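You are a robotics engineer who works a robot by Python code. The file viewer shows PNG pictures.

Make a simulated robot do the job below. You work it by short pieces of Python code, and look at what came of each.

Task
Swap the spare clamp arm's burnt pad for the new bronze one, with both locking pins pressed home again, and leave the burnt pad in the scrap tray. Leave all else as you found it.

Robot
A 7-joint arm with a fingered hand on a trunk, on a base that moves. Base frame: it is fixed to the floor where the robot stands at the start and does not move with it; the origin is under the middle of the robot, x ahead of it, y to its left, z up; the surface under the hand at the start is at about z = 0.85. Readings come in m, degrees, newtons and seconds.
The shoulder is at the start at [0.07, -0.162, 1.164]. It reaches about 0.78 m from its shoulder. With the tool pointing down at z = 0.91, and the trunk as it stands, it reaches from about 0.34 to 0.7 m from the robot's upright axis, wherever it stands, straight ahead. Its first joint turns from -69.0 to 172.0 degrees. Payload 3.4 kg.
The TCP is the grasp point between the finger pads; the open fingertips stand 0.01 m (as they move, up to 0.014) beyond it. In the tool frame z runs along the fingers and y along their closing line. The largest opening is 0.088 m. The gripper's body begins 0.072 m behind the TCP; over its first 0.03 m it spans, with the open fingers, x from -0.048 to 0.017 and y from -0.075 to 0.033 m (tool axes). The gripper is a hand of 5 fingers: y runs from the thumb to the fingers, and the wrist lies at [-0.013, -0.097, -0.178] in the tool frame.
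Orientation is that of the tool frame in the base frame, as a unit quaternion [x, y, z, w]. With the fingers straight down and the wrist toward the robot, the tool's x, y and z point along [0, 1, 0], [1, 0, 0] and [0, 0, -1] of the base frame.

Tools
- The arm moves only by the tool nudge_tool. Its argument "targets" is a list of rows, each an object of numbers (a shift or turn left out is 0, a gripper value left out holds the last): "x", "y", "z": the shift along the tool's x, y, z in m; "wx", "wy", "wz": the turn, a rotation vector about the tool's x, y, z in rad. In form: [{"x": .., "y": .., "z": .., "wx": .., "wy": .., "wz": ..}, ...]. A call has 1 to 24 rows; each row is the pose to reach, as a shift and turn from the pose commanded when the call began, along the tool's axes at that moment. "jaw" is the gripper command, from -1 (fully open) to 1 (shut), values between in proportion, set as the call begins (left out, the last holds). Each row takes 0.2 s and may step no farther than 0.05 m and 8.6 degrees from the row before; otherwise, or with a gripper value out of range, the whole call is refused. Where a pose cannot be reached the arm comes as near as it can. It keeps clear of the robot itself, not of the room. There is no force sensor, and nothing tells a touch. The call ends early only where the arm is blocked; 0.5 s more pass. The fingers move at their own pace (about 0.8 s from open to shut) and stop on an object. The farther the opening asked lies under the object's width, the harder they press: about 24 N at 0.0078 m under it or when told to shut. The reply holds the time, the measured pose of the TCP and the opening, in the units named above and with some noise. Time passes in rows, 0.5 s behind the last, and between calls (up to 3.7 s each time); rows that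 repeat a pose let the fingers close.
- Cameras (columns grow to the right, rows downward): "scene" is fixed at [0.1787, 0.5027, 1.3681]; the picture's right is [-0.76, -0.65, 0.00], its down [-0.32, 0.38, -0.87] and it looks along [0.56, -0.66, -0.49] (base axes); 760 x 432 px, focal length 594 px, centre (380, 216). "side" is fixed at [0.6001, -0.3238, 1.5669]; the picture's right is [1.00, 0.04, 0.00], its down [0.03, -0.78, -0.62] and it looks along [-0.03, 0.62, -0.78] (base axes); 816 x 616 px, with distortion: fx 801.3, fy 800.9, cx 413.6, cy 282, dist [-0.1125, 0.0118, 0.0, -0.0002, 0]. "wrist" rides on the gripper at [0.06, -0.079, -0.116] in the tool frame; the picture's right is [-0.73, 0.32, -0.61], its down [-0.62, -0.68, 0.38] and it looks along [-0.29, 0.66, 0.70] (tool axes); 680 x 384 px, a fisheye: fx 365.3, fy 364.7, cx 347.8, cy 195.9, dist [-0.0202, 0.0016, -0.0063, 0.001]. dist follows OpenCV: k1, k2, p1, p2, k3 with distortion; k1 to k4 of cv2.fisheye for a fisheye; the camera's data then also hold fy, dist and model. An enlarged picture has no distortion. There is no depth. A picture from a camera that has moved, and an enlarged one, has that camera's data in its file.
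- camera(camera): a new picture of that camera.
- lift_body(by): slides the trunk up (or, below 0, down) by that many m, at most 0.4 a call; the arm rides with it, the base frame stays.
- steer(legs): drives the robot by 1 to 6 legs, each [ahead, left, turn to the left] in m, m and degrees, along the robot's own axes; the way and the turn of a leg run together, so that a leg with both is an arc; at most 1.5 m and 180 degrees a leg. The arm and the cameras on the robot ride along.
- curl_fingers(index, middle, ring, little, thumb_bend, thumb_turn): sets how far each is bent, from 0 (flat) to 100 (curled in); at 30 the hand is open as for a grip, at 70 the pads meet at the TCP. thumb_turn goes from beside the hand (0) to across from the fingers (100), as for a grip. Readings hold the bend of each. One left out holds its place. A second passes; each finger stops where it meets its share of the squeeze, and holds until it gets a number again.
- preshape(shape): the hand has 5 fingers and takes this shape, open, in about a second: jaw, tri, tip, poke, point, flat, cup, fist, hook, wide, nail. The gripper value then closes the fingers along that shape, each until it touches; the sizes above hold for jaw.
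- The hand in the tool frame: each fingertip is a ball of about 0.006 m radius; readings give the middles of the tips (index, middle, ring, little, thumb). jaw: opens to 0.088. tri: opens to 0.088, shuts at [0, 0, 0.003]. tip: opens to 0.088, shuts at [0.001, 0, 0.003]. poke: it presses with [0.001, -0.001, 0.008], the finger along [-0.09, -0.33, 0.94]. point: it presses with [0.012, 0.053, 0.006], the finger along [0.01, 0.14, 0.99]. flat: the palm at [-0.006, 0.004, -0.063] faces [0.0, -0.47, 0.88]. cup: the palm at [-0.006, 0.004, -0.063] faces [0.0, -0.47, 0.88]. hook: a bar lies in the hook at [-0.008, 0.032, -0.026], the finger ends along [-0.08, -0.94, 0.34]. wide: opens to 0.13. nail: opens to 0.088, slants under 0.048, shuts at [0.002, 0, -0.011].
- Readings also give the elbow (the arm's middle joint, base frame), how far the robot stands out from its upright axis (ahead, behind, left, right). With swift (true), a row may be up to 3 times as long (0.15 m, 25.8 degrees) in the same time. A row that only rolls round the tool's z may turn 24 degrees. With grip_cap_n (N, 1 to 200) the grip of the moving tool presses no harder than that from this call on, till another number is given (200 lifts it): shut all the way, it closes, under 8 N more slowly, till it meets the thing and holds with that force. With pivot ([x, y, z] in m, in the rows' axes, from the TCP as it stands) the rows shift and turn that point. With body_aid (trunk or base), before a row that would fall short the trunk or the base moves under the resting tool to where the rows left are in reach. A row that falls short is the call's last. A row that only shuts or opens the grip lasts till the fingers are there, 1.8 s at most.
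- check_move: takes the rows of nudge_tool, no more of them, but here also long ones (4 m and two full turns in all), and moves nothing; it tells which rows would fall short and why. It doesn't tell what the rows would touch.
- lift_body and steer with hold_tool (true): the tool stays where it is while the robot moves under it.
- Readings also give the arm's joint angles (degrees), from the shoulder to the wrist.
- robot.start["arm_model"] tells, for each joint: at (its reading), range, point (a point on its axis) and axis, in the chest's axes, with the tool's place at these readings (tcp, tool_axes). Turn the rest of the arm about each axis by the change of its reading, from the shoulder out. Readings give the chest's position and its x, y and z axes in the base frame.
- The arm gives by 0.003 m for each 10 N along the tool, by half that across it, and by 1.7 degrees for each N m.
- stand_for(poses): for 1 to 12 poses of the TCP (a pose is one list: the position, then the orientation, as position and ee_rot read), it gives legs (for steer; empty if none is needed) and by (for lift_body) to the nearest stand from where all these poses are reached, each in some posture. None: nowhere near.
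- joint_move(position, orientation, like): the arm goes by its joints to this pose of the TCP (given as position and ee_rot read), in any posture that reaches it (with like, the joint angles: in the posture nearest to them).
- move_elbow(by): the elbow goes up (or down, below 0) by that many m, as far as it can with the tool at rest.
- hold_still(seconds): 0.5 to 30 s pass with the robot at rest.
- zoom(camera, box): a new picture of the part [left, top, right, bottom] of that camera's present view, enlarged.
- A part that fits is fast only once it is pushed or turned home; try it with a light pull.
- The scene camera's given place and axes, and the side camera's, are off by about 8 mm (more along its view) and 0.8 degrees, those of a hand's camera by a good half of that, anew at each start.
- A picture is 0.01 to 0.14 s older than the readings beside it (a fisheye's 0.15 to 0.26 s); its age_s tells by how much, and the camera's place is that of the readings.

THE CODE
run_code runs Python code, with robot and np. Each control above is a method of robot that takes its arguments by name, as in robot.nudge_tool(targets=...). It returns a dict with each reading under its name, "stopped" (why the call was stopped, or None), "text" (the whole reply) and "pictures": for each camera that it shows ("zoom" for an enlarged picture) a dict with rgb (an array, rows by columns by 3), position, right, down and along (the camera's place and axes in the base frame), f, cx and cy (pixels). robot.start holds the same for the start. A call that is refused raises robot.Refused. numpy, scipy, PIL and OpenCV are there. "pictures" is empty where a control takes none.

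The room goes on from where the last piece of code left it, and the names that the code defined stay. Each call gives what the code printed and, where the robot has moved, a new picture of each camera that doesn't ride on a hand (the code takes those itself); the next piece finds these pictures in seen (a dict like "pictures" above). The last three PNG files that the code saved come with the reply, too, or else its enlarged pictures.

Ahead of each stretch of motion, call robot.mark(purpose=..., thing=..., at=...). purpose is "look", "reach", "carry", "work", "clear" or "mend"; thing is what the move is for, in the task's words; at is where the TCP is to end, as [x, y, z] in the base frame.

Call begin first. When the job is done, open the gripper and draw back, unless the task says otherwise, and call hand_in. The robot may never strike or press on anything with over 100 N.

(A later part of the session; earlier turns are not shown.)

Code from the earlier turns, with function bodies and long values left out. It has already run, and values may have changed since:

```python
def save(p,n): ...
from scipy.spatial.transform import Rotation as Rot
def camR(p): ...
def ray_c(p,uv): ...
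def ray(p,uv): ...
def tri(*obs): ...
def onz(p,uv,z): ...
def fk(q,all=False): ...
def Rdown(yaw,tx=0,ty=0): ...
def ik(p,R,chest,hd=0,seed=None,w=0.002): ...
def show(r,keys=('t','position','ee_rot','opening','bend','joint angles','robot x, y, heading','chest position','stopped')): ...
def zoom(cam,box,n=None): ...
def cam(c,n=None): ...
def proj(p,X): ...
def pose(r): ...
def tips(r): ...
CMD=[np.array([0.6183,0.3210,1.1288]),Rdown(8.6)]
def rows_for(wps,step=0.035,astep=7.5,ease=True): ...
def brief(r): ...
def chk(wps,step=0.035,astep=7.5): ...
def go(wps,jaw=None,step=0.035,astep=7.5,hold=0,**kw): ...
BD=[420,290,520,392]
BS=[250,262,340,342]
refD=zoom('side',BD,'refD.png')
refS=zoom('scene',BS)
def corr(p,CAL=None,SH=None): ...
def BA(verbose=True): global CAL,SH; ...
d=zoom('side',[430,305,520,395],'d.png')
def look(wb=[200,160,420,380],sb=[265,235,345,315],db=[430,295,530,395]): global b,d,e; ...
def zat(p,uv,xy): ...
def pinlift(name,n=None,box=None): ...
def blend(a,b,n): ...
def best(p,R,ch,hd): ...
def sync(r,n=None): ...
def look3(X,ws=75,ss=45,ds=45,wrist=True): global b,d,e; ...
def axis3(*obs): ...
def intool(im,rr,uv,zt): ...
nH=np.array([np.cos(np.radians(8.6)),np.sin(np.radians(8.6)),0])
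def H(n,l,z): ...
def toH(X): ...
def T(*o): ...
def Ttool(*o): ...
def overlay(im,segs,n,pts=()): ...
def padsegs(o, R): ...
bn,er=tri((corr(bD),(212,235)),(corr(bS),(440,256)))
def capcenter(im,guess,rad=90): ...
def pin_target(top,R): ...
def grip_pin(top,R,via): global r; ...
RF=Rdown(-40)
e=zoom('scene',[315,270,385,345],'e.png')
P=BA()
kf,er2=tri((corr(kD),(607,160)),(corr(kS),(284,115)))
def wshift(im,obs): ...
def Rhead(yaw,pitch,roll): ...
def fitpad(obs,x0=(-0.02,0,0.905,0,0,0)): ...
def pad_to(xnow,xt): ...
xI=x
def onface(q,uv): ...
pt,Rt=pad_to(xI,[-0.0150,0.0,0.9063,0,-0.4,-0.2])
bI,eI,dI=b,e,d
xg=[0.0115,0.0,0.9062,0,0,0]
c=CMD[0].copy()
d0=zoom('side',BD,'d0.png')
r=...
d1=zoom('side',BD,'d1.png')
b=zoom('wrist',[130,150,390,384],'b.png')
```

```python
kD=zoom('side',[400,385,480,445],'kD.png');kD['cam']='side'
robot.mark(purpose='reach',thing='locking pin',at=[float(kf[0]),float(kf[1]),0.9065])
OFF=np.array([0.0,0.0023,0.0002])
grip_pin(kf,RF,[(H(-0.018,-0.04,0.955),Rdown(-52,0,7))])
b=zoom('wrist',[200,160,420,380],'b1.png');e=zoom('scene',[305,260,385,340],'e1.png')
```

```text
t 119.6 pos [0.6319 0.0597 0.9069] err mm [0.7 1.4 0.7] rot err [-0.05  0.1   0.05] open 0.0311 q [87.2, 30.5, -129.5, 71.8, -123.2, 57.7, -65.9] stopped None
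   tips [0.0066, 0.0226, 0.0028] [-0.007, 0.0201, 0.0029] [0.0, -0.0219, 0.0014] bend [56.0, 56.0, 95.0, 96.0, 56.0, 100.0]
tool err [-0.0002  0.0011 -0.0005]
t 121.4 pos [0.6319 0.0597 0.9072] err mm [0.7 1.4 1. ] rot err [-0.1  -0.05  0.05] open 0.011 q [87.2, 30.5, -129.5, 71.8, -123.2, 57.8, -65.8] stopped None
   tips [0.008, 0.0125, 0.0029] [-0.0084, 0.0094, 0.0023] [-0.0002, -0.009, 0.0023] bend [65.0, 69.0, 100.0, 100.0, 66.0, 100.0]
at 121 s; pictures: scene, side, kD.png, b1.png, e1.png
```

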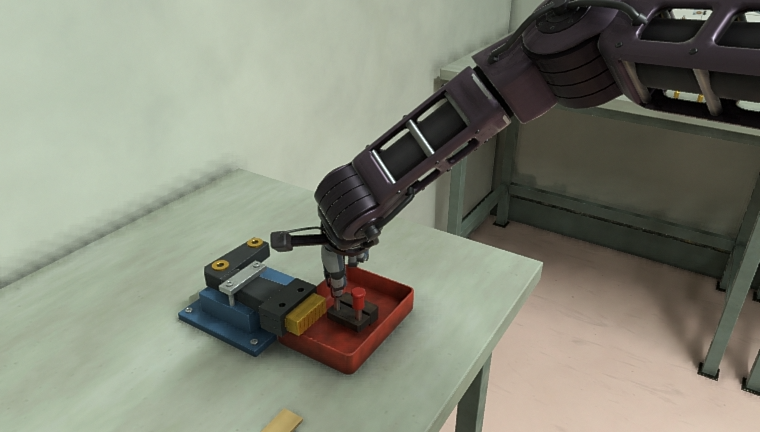

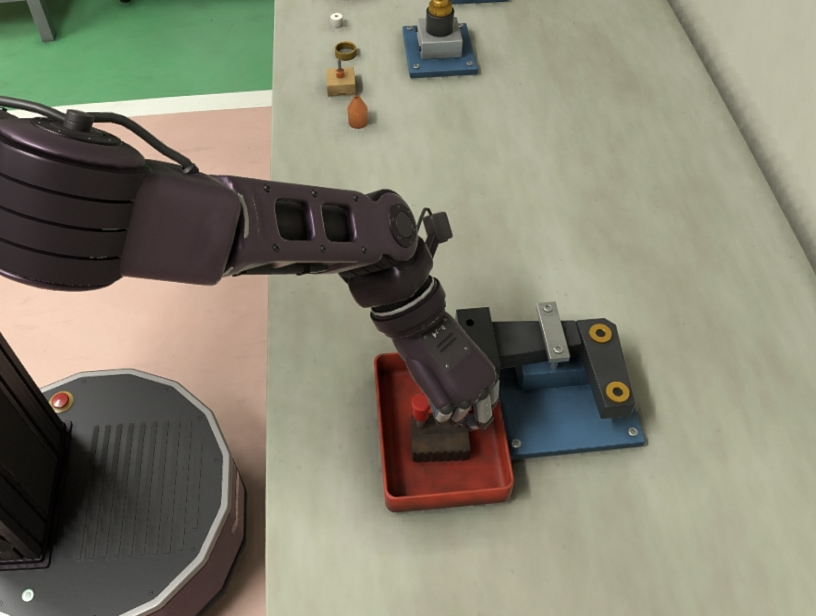

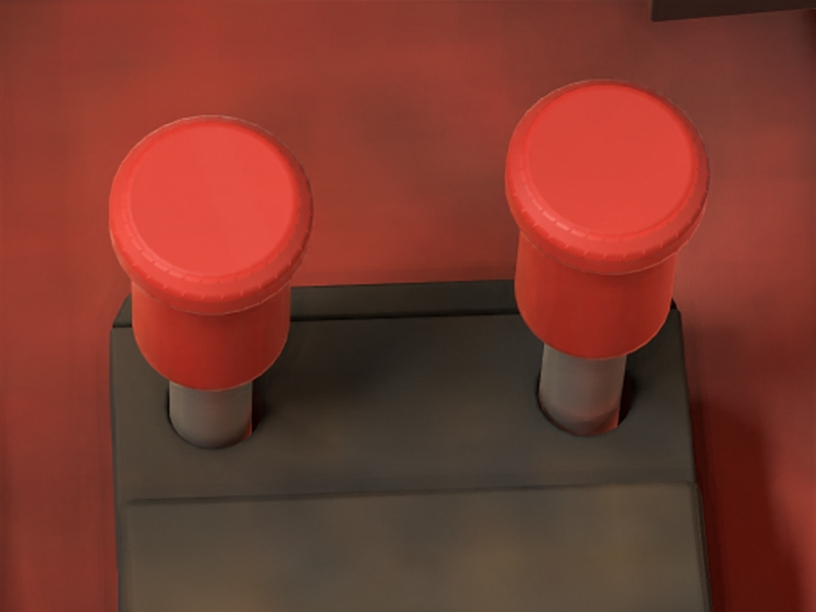

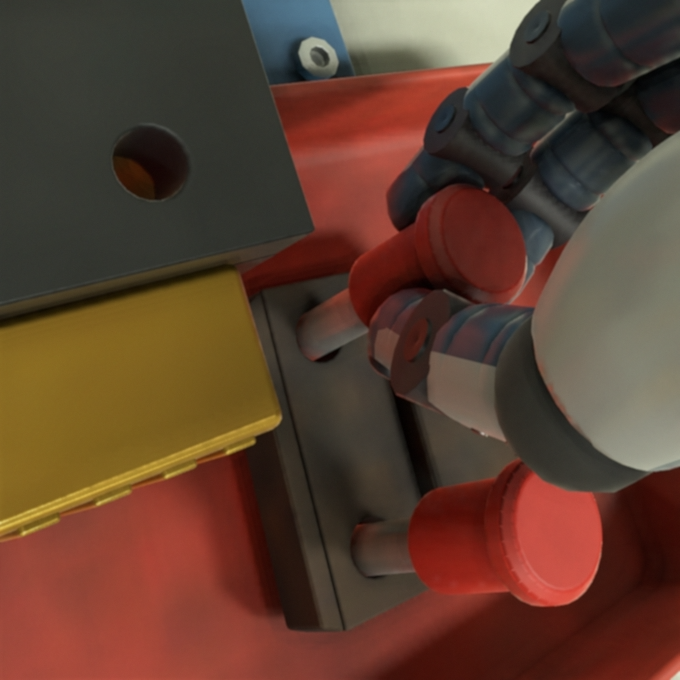

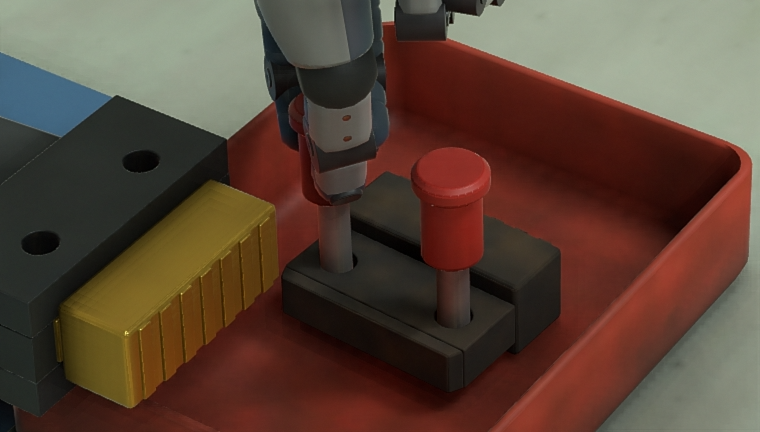

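```python
bL=P['boreL'].copy();bR=P['boreR'].copy()
robot.mark(purpose='carry',thing='locking pin',at=[float(bL[0]),float(bL[1]),0.985])
c=CMD[0].copy();RL=Rdown(2)
tg=bL+RL@[-0.002,0.0,0]-OFF
wps=[(c+[0,0,0.008],None,0.004),(c+[0,0,0.026],None,0.009),(c+[0,0,0.085],Rdown(-28),0.03),([tg[0],tg[1]-0.005,0.996],RL,0.025),([tg[0],tg[1],0.986],None,0.01)]
chk(wps);r=go(wps)
look3(bL+[0,0,0.022],ws=75,ss=32,ds=36)
for im in (b,e,d):print(im['cam'],proj(corr(im),[bL,bL+[0,0,0.013],bL+[0,0,0.045]]).round(1).tolist())
```

```text
12 every row is in reach
fingertips at the last pose, as now bent (base frame): [[0.653, 0.15, 0.983], [0.65, 0.135, 0.984], [0.637, 0.122, 1.04], [0.637, 0.112, 1.045], [0.632, 0.143, 0.984]]
t 124.2 pos [0.6416 0.1426 0.9858] err mm [ 0.4  1.4 -0.2] rot err [-0.32 -0.01  0.11] open 0.011 q [97.0, 34.2, -125.7, 82.4, -121.9, 42.7, -102.0] stopped None
   tips [0.008, 0.0125, 0.0029] [-0.0084, 0.0094, 0.0023] [-0.0002, -0.009, 0.0023] bend [65.0, 68.0, 100.0, 100.0, 66.0, 100.0]
wrist [[289.6, 345.1], [336.3, 324.3], [474.1, 263.0]]
scene [[394.4, 315.6], [388.8, 257.7], [374.6, 110.6]]
side [[400.5, 421.7], [407.6, 356.2], [426.0, 187.5]]
at 124 s; pictures: scene, side, b.png, e.png, d.png
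```

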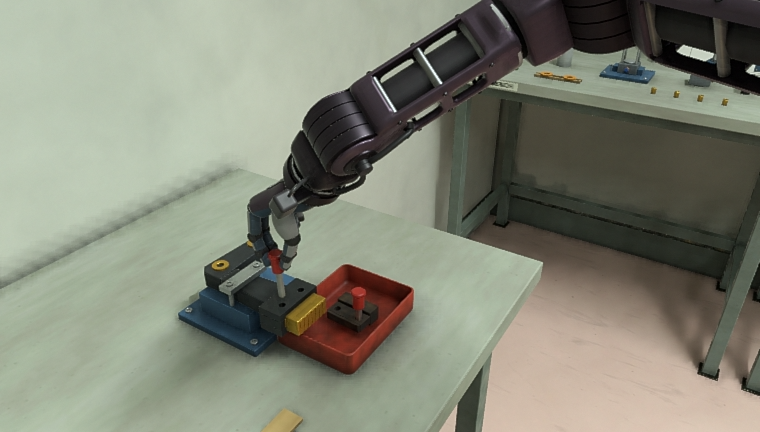

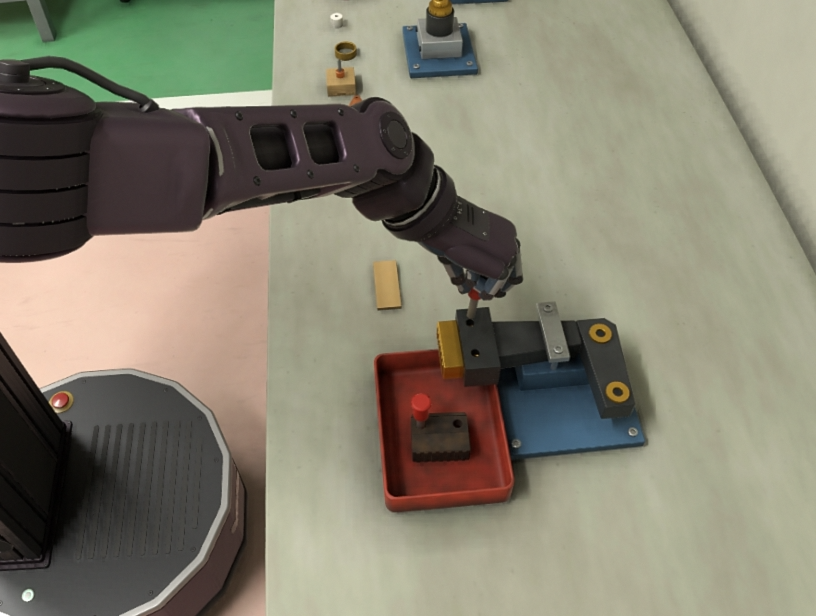

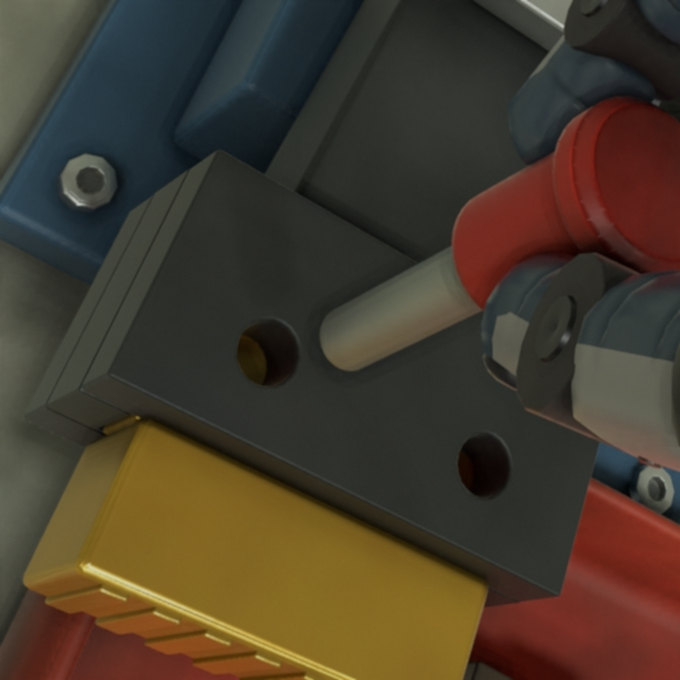

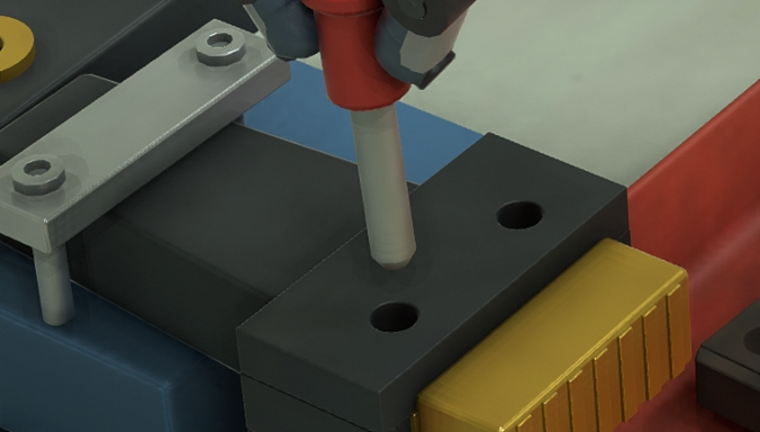

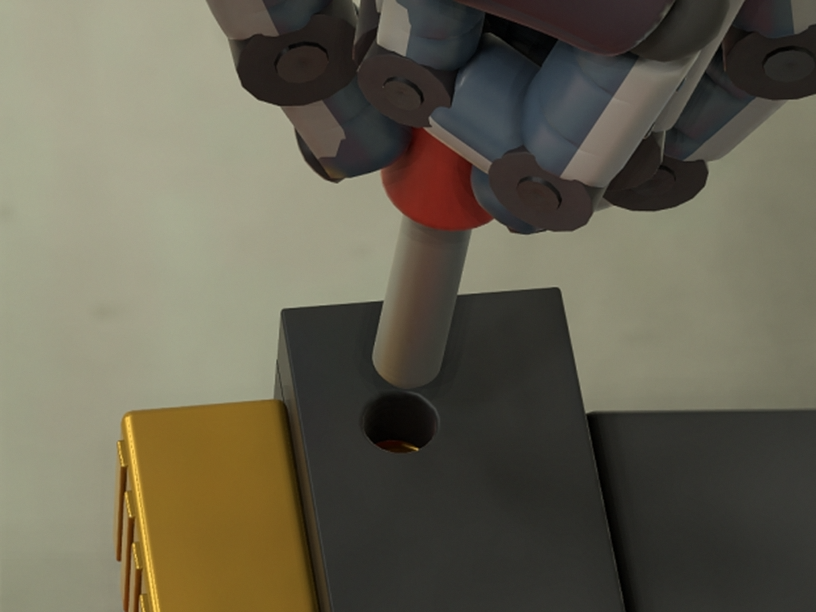

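```python
def pin_state(es,ds):
    X,er=tri((corr(e),es[1]),(corr(d),ds[1]));ax=axis3((e,*es),(d,*ds));u=ax(X[2]+0.03)-ax(X[2]);u/=np.linalg.norm(u)
    print('cyl end',X,er,'axis at that z',ax(X[2]),'lean deg',np.degrees(u[:2]).round(1));return X,u
def pin_to(X,u,Xt,frac=1.0):
    rv=np.cross(u,[0,0,1.]);dR=Rot.from_rotvec(rv*frac).as_matrix()
    return Xt+dR@(CMD[0]-X),dR@CMD[1]
X,u=pin_state([(372.5,105),(393,249)],[(435,232),(406,357)])
Hh,_=tri((corr(e),(394.5,317)),(corr(d),(400.5,421.5)));print(Hh)
pt,Rt=pin_to(X,u,Hh+[0,0,0.0055],0.9)
r=go([(pt,Rt,0.006)])
look3(bL+[0,0,0.018],ws=60,ss=26,ds=30)
for im in (b,e,d):print(im['cam'],proj(corr(im),[Hh,Hh+[0,0,0.0055],Hh+[0,0,0.035]]).round(1).tolist())
```

```text
cyl end [0.6409 0.1445 0.937 ] [0.0001 0.0001] axis at that z [0.6409 0.1446 0.937 ] lean deg [ 4.1 -0.4]
[0.6411 0.1456 0.9225]
t 125.1 pos [0.6386 0.1446 0.9772] err mm [0.4 1.9 0.3] rot err [0.09 0.09 0.03] open 0.0107 q [95.0, 35.3, -125.1, 85.7, -132.2, 43.7, -93.8] stopped None
   tips [0.008, 0.0125, 0.0029] [-0.0079, 0.0092, 0.0024] [-0.0002, -0.009, 0.0023] bend [65.0, 68.0, 100.0, 100.0, 66.0, 100.0]
wrist [[263.2, 367.0], [291.2, 352.6], [462.6, 264.7]]
scene [[397.4, 323.5], [394.5, 293.5], [378.6, 128.6]]
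side [[398.4, 425.3], [402.0, 392.3], [421.9, 209.0]]
at 125 s; pictures: scene, side, b.png, e.png, d.png
```

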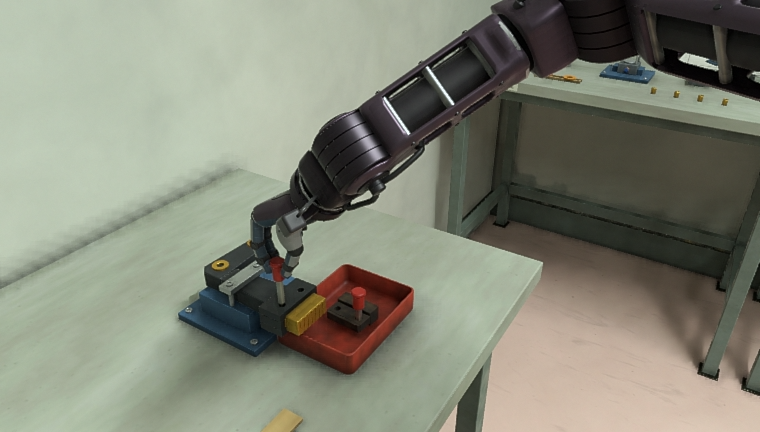

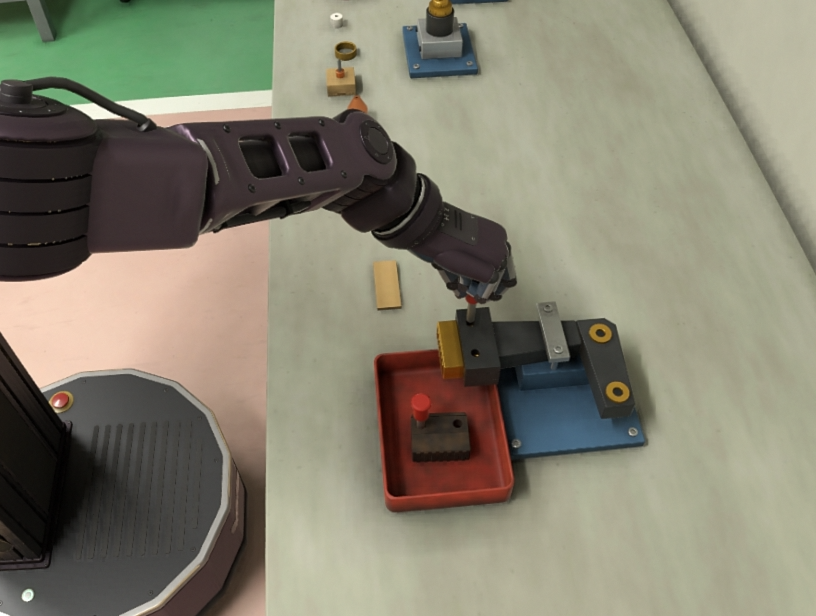

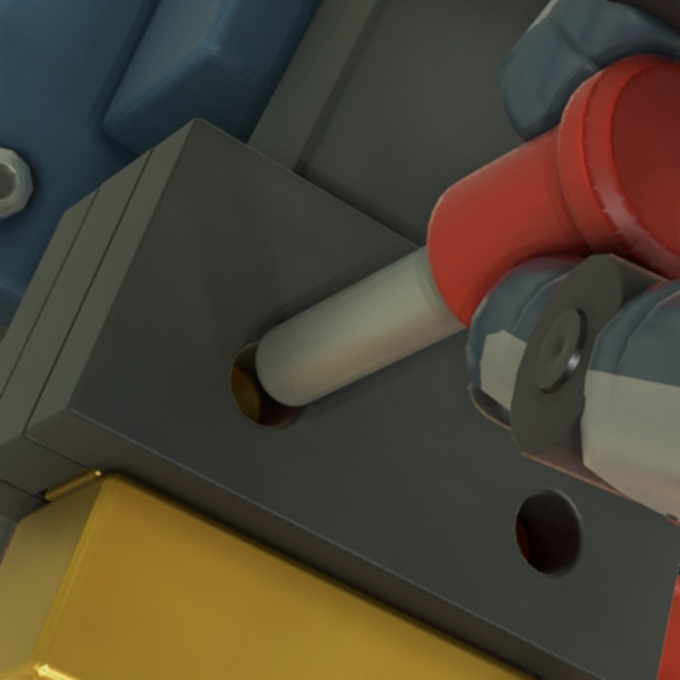

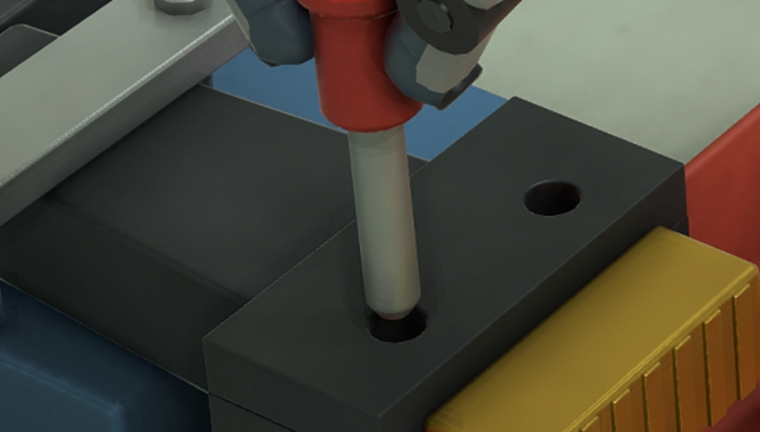

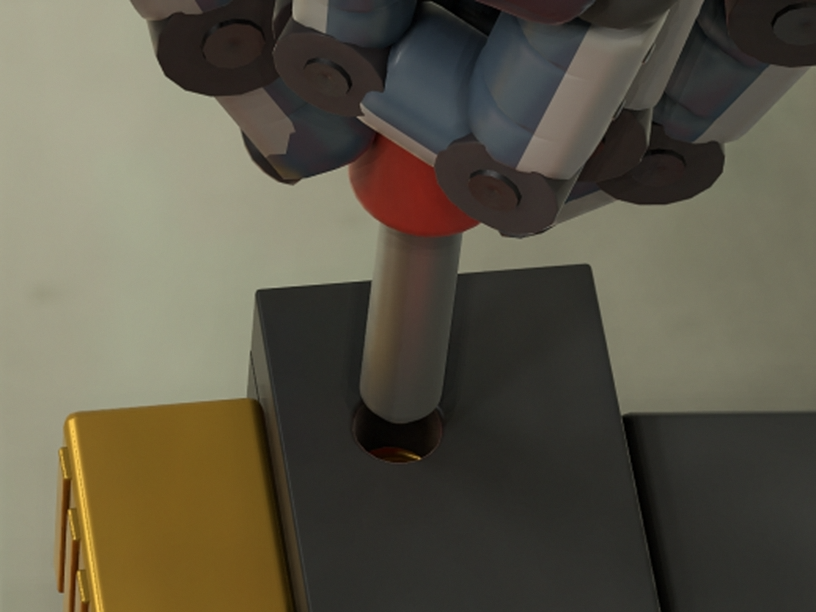

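```python
robot.mark(purpose='work',thing='locking pin',at=[float(bL[0]),float(bL[1]),0.939])
c1=CMD[0]+[0,-0.0004,0]
r=go([(c1+[0,0,-0.006],None,0.003),(c1+[0,0,-0.025],None,0.004)])
look3(bL+[0,0,0.02],ws=70,ss=30,ds=36)
print(proj(corr(e),[[*Hh[:2],0.9226+z] for z in (0.0255,0.0255+0.013)]))
```

```text
t 127.2 pos [0.6382 0.145  0.9538] err mm [0.  2.7 1.9] rot err [0.17 0.01 0.03] open 0.0107 q [91.5, 34.3, -124.8, 83.0, -135.3, 42.2, -92.0] stopped None
   tips [0.0073, 0.0109, 0.0034] [-0.0079, 0.0092, 0.0024] [-0.0002, -0.0093, 0.0016] bend [66.0, 68.0, 100.0, 100.0, 66.0, 100.0]
[[383.2104 193.4865]
 [377.0308 129.471 ]]
at 127 s; pictures: scene, side, b.png, e.png, d.png
```

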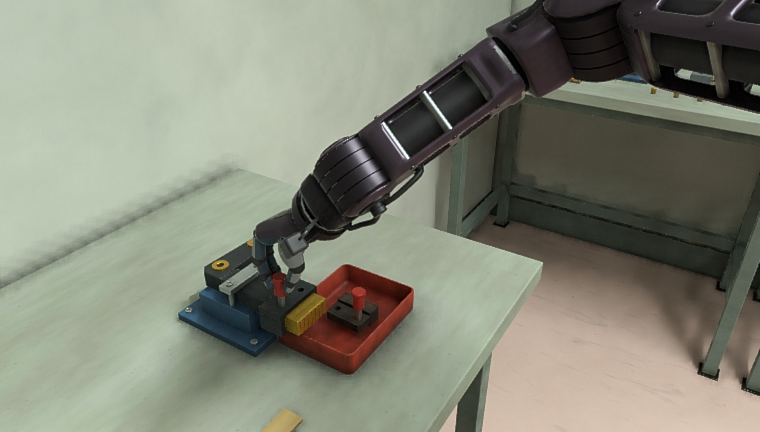

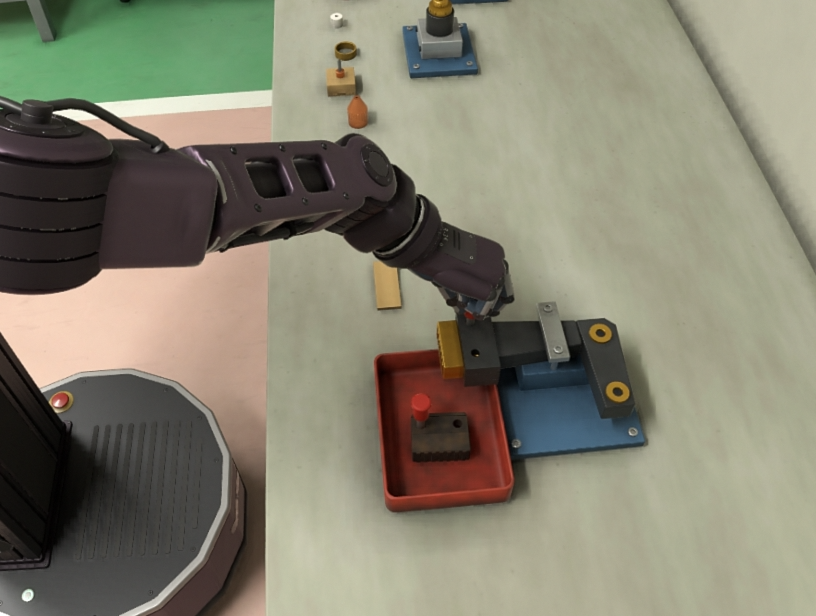

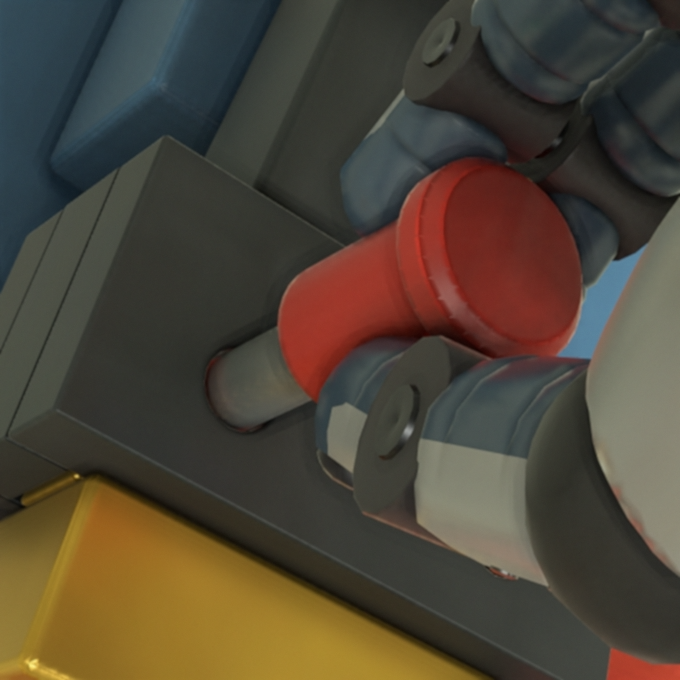

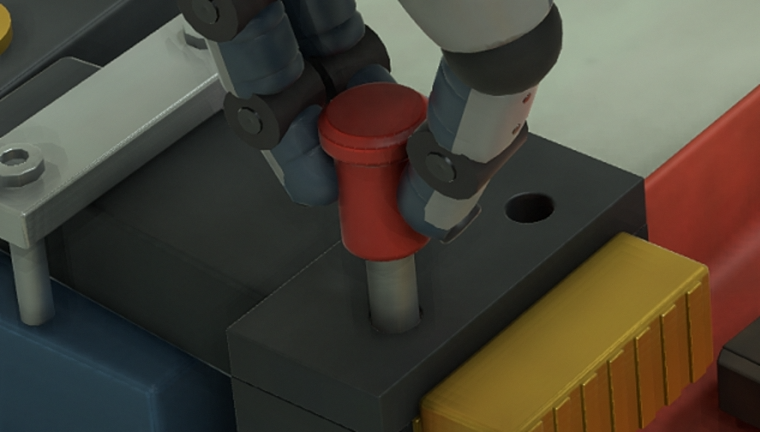

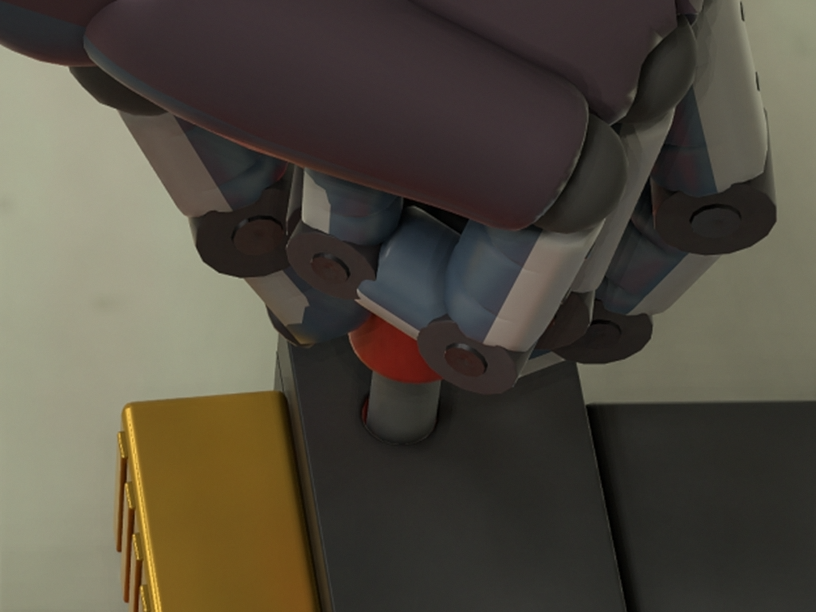

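```python
c=CMD[0]+[-0.0002,-0.0003,0]
r=go([(c+[0,0,-0.0185],None,0.0035)])
look3(bL+[0,0,0.015],ws=70,ss=30,ds=36)
print(proj(corr(e),[P['pinL'],P['pinL']+[0,0,0.005]]))
```

```text
t 128.9 pos [0.6367 0.1438 0.9388] err mm [-1.3  1.8  5.4] rot err [ 0.18 -0.16  0.03] open 0.0106 q [89.0, 33.6, -124.5, 81.1, -137.5, 41.2, -90.7] stopped None
   tips [0.0073, 0.0109, 0.0034] [-0.0091, 0.0096, 0.0022] [-0.0004, -0.0088, 0.0014] bend [66.0, 68.0, 100.0, 100.0, 66.0, 100.0]
[[377.5062 174.6331]
 [375.1479 150.1587]]
at 129 s; pictures: scene, side, b.png, e.png, d.png
```

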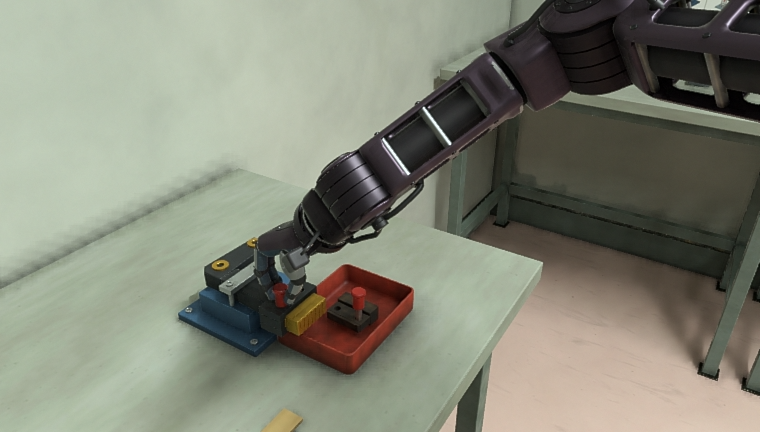

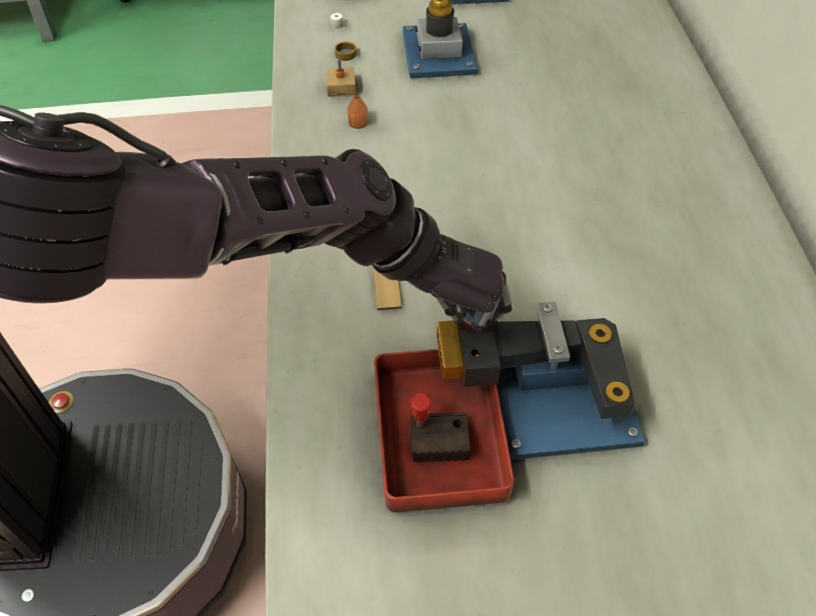

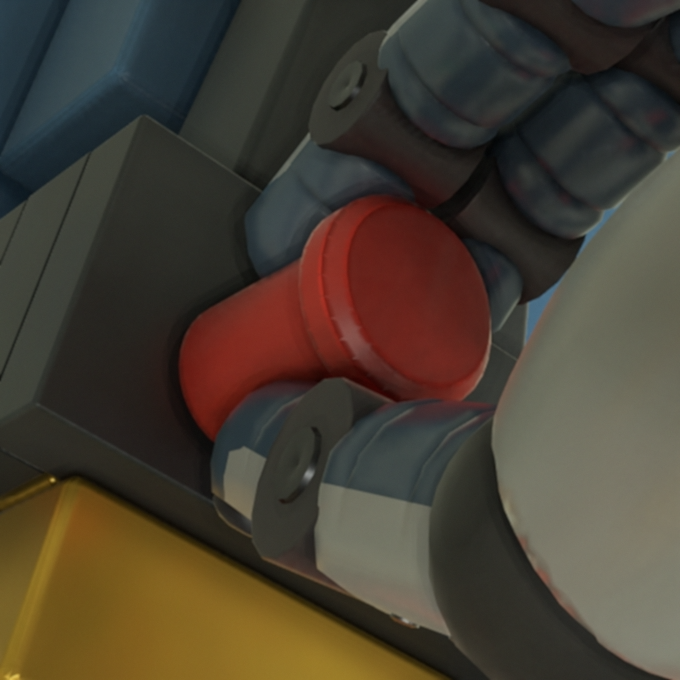

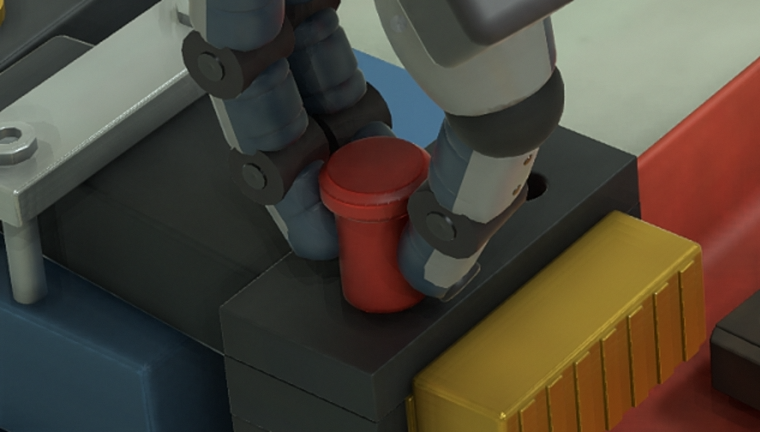

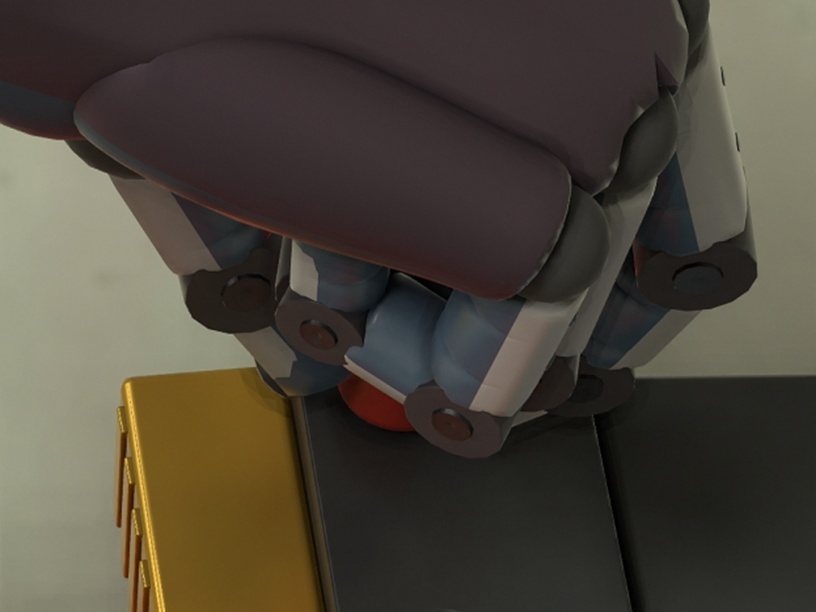

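```python
r=go([(CMD[0]+[0.0005,0,-0.0042],None,0.0021)])
eP=zoom('scene',BS,'e.png');eP['cam']='scene'
blend(refS,eP,'bl.png')
```

```text
t 129.7 pos [0.6397 0.1438 0.9366] err mm [1.2 1.8 7.4] rot err [ 0.18 -0.32  0.03] open 0.0108 q [88.6, 33.5, -124.4, 80.6, -137.7, 40.9, -90.7] stopped None
   tips [0.0073, 0.0109, 0.0034] [-0.0081, 0.0077, 0.0019] [-0.0004, -0.0088, 0.0014] bend [66.0, 69.0, 100.0, 100.0, 66.0, 100.0]
at 130 s; pictures: scene, side, e.png, bl.png
```

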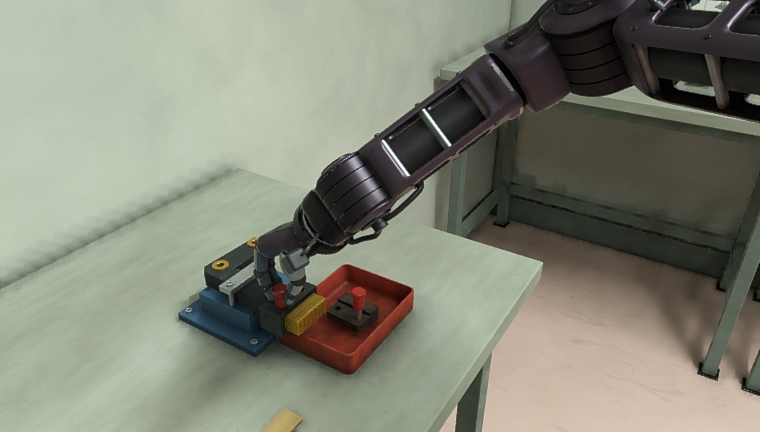

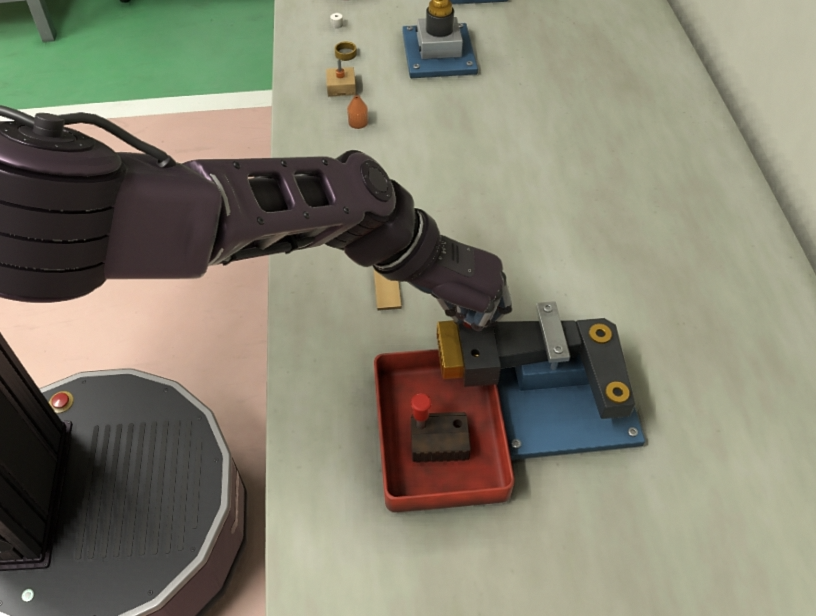

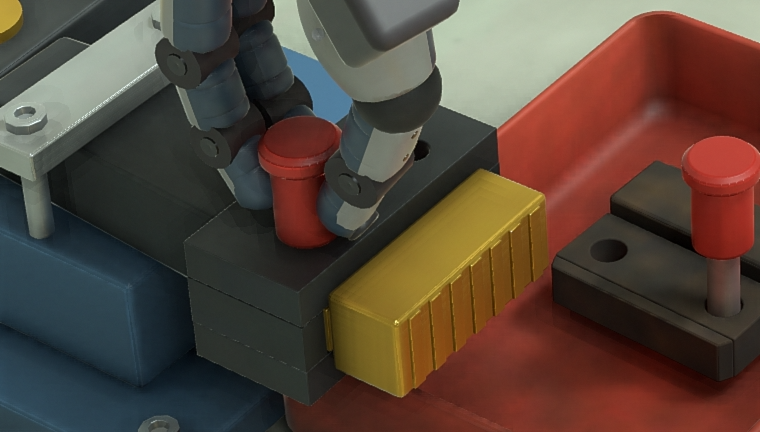

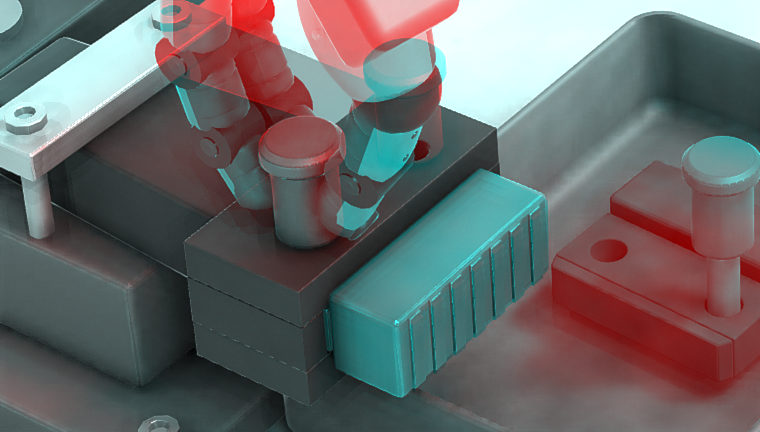

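```python
robot.mark(purpose='clear',thing='locking pin',at=[0.638,0.143,0.972])
c=CMD[0]+[0,0,0.0058]
r=go([(c,None,0.01),(c,),(c,),(c+[0,0,0.036],None,0.018)],jaw=0.3)
kD=zoom('side',[390,380,470,440],'kD.png');kD['cam']='side';kS=zoom('scene',[325,275,395,335],'kS.png');kS['cam']='scene'
eP=zoom('scene',BS);blend(refS,eP,'bl.png')
```

```text
t 131.4 pos [0.6377 0.1435 0.971 ] err mm [-0.8  1.5  0. ] rot err [0.01 0.16 0.03] open 0.0289 q [93.8, 35.3, -124.3, 84.9, -132.9, 43.6, -94.1] stopped None
   tips [0.0067, 0.0213, 0.0041] [-0.0084, 0.0224, 0.0026] [-0.0003, -0.0222, 0.0027] bend [56.0, 56.0, 95.0, 97.0, 57.0, 100.0]
at 131 s; pictures: scene, side, kD.png, kS.png, bl.png
```

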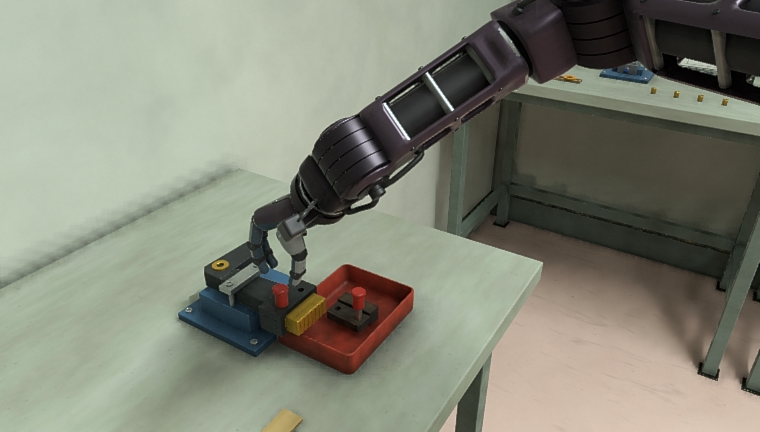

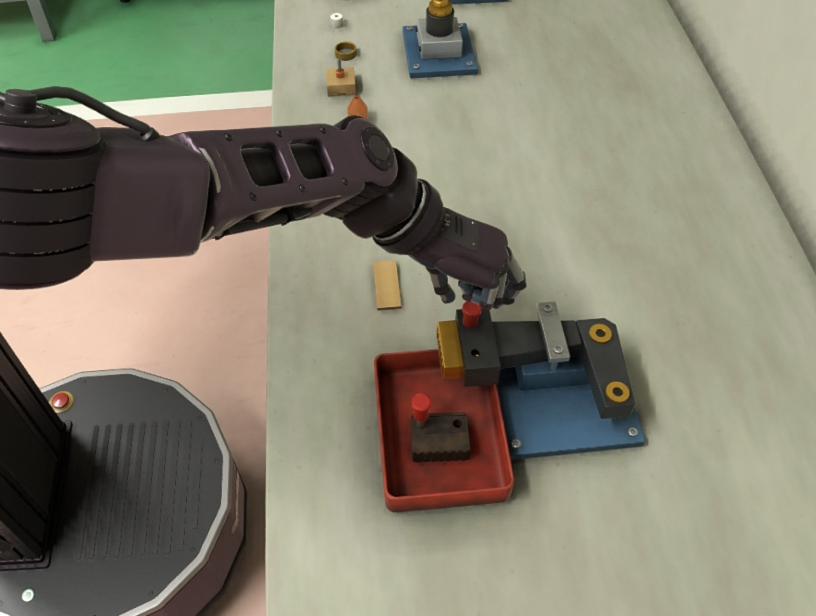

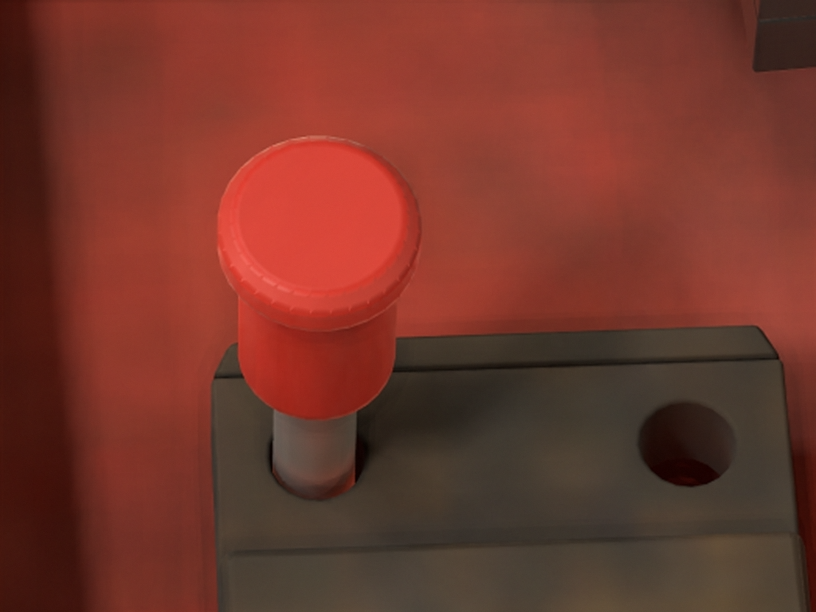

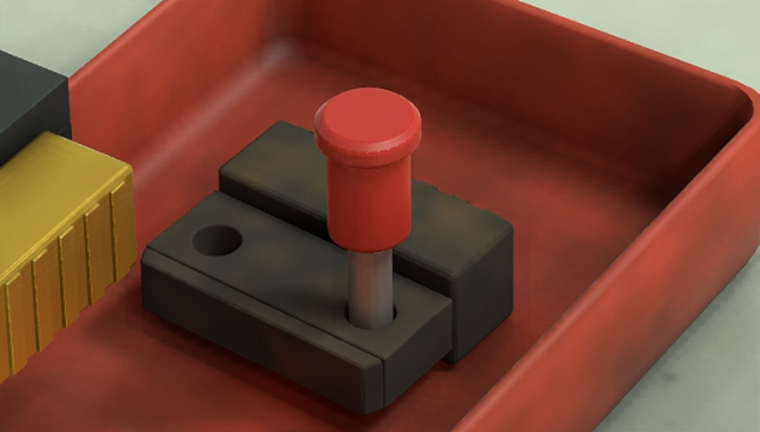

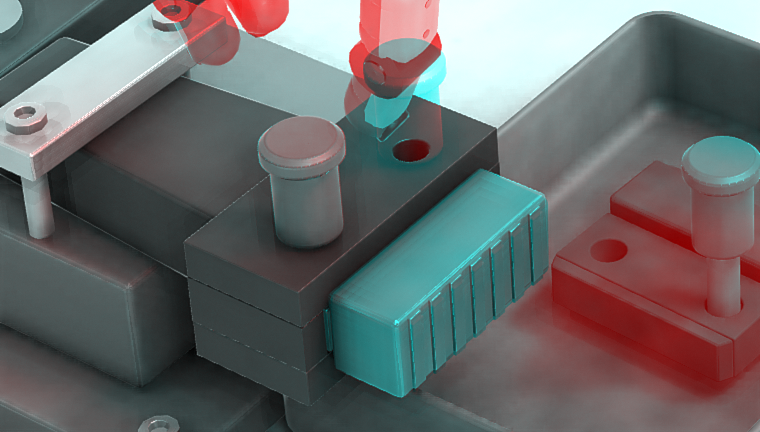

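```python
kn,er=tri((corr(kD),(320,216)),(corr(kS),(368,115)));print(kn,toH(kn),er)
robot.mark(purpose='reach',thing='locking pin',at=[float(kn[0]),float(kn[1]),0.9065])
OFF=np.array([-0.0002,0.0018,0.0004]);RR=Rdown(3)
top=kn.copy();top[:2]+=(bn-kn)[:2]*0.25
grip_pin(top,RR,[([0.612,0.09,0.968],RR)])
b=zoom('wrist',[200,160,420,380],'b1.png');e=zoom('scene',[315,260,395,340],'e1.png')
```

```text
[0.5964 0.0573 0.9155] [-0.046  -0.0625  0.9155] [0.0002 0.0002]
t 133.1 pos [0.5952 0.0557 0.9071] err mm [0.1 0.7 1. ] rot err [0.   0.   0.08] open 0.0288 q [88.1, 48.7, -125.5, 89.7, -139.9, 36.4, -96.6] stopped None
   tips [0.0067, 0.0213, 0.0041] [-0.0084, 0.0224, 0.0026] [-0.0003, -0.0222, 0.0027] bend [56.0, 56.0, 95.0, 96.0, 57.0, 100.0]
tool err [-0.0012  0.0002 -0.0006]
t 135.0 pos [0.5957 0.0585 0.907 ] err mm [0.6 2.8 0.9] rot err [ 0.08 -0.08  0.08] open 0.0087 q [86.7, 48.9, -123.7, 89.5, -140.1, 36.9, -97.5] stopped None
   tips [0.0076, 0.009, 0.0021] [-0.0072, 0.0111, 0.0026] [-0.0003, -0.0098, 0.0021] bend [67.0, 66.0, 100.0, 100.0, 66.0, 100.0]
at 135 s; pictures: scene, side, b1.png, e1.png
```

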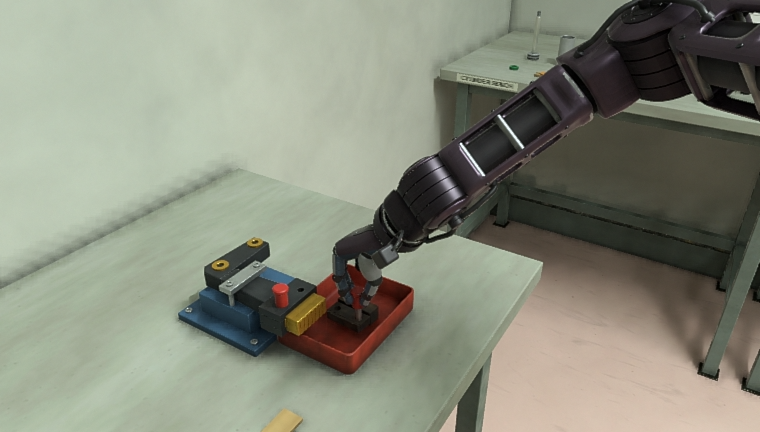

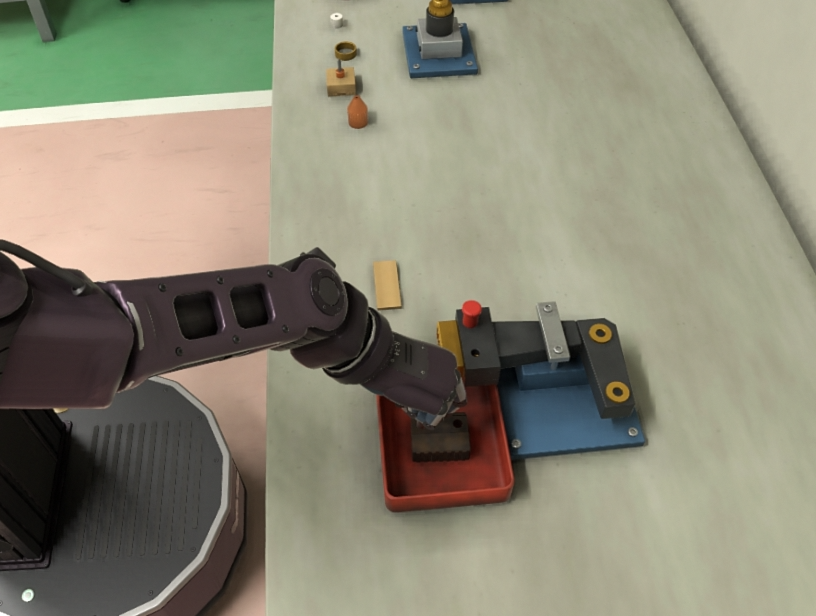

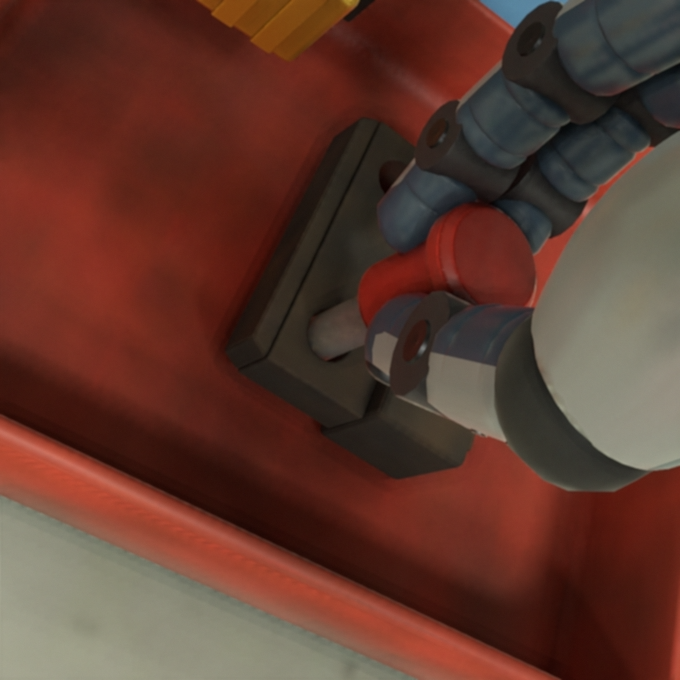

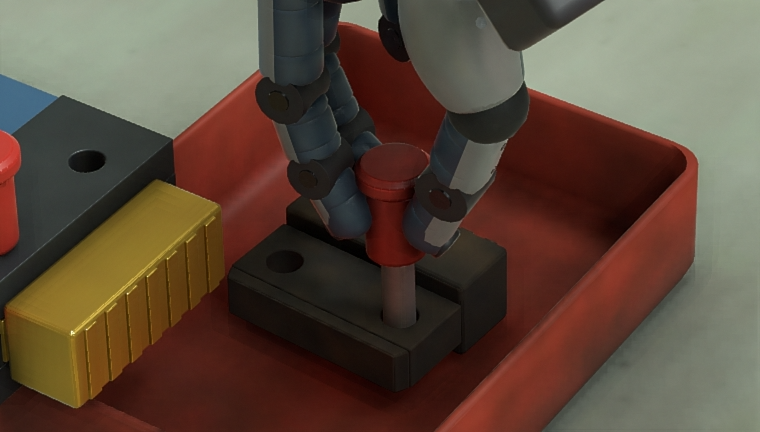

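```python
robot.mark(purpose='carry',thing='locking pin',at=[float(bR[0]),float(bR[1]),0.985])
c=CMD[0].copy();RR2=Rdown(7)
tg=bR+RR2@[0.0005,0.001,0]-OFF
wps=[(c+[0,0,0.008],None,0.004),(c+[0,0,0.026],None,0.009),(c+[0.006,0.006,0.080],Rdown(5),0.03),([tg[0]-0.003,tg[1]-0.003,0.996],RR2,0.025),([tg[0],tg[1],0.986],None,0.01)]
r=go(wps)
look3(bR+[0,0,0.022],ws=75,ss=32,ds=36)
for im in (b,e,d):print(im['cam'],proj(corr(im),[bR,bR+[0,0,0.013],bR+[0,0,0.045]]).round(1).tolist())
```

```text
t 137.7 pos [0.6476 0.1102 0.986 ] err mm [-0.1  1.6  0. ] rot err [ 0.15  0.17 -0.35] open 0.009 q [95.9, 40.0, -122.2, 81.0, -117.3, 38.8, -116.3] stopped None
   tips [0.0076, 0.0079, 0.0034] [-0.0076, 0.011, 0.0033] [-0.0003, -0.0098, 0.0021] bend [68.0, 66.0, 100.0, 100.0, 66.0, 100.0]
wrist [[284.7, 340.6], [331.5, 321.0], [469.3, 263.3]]
scene [[392.1, 314.5], [387.9, 257.8], [377.0, 113.9]]
side [[395.8, 421.6], [403.7, 357.7], [424.2, 193.0]]
at 138 s; pictures: scene, side, b.png, e.png, d.png
```

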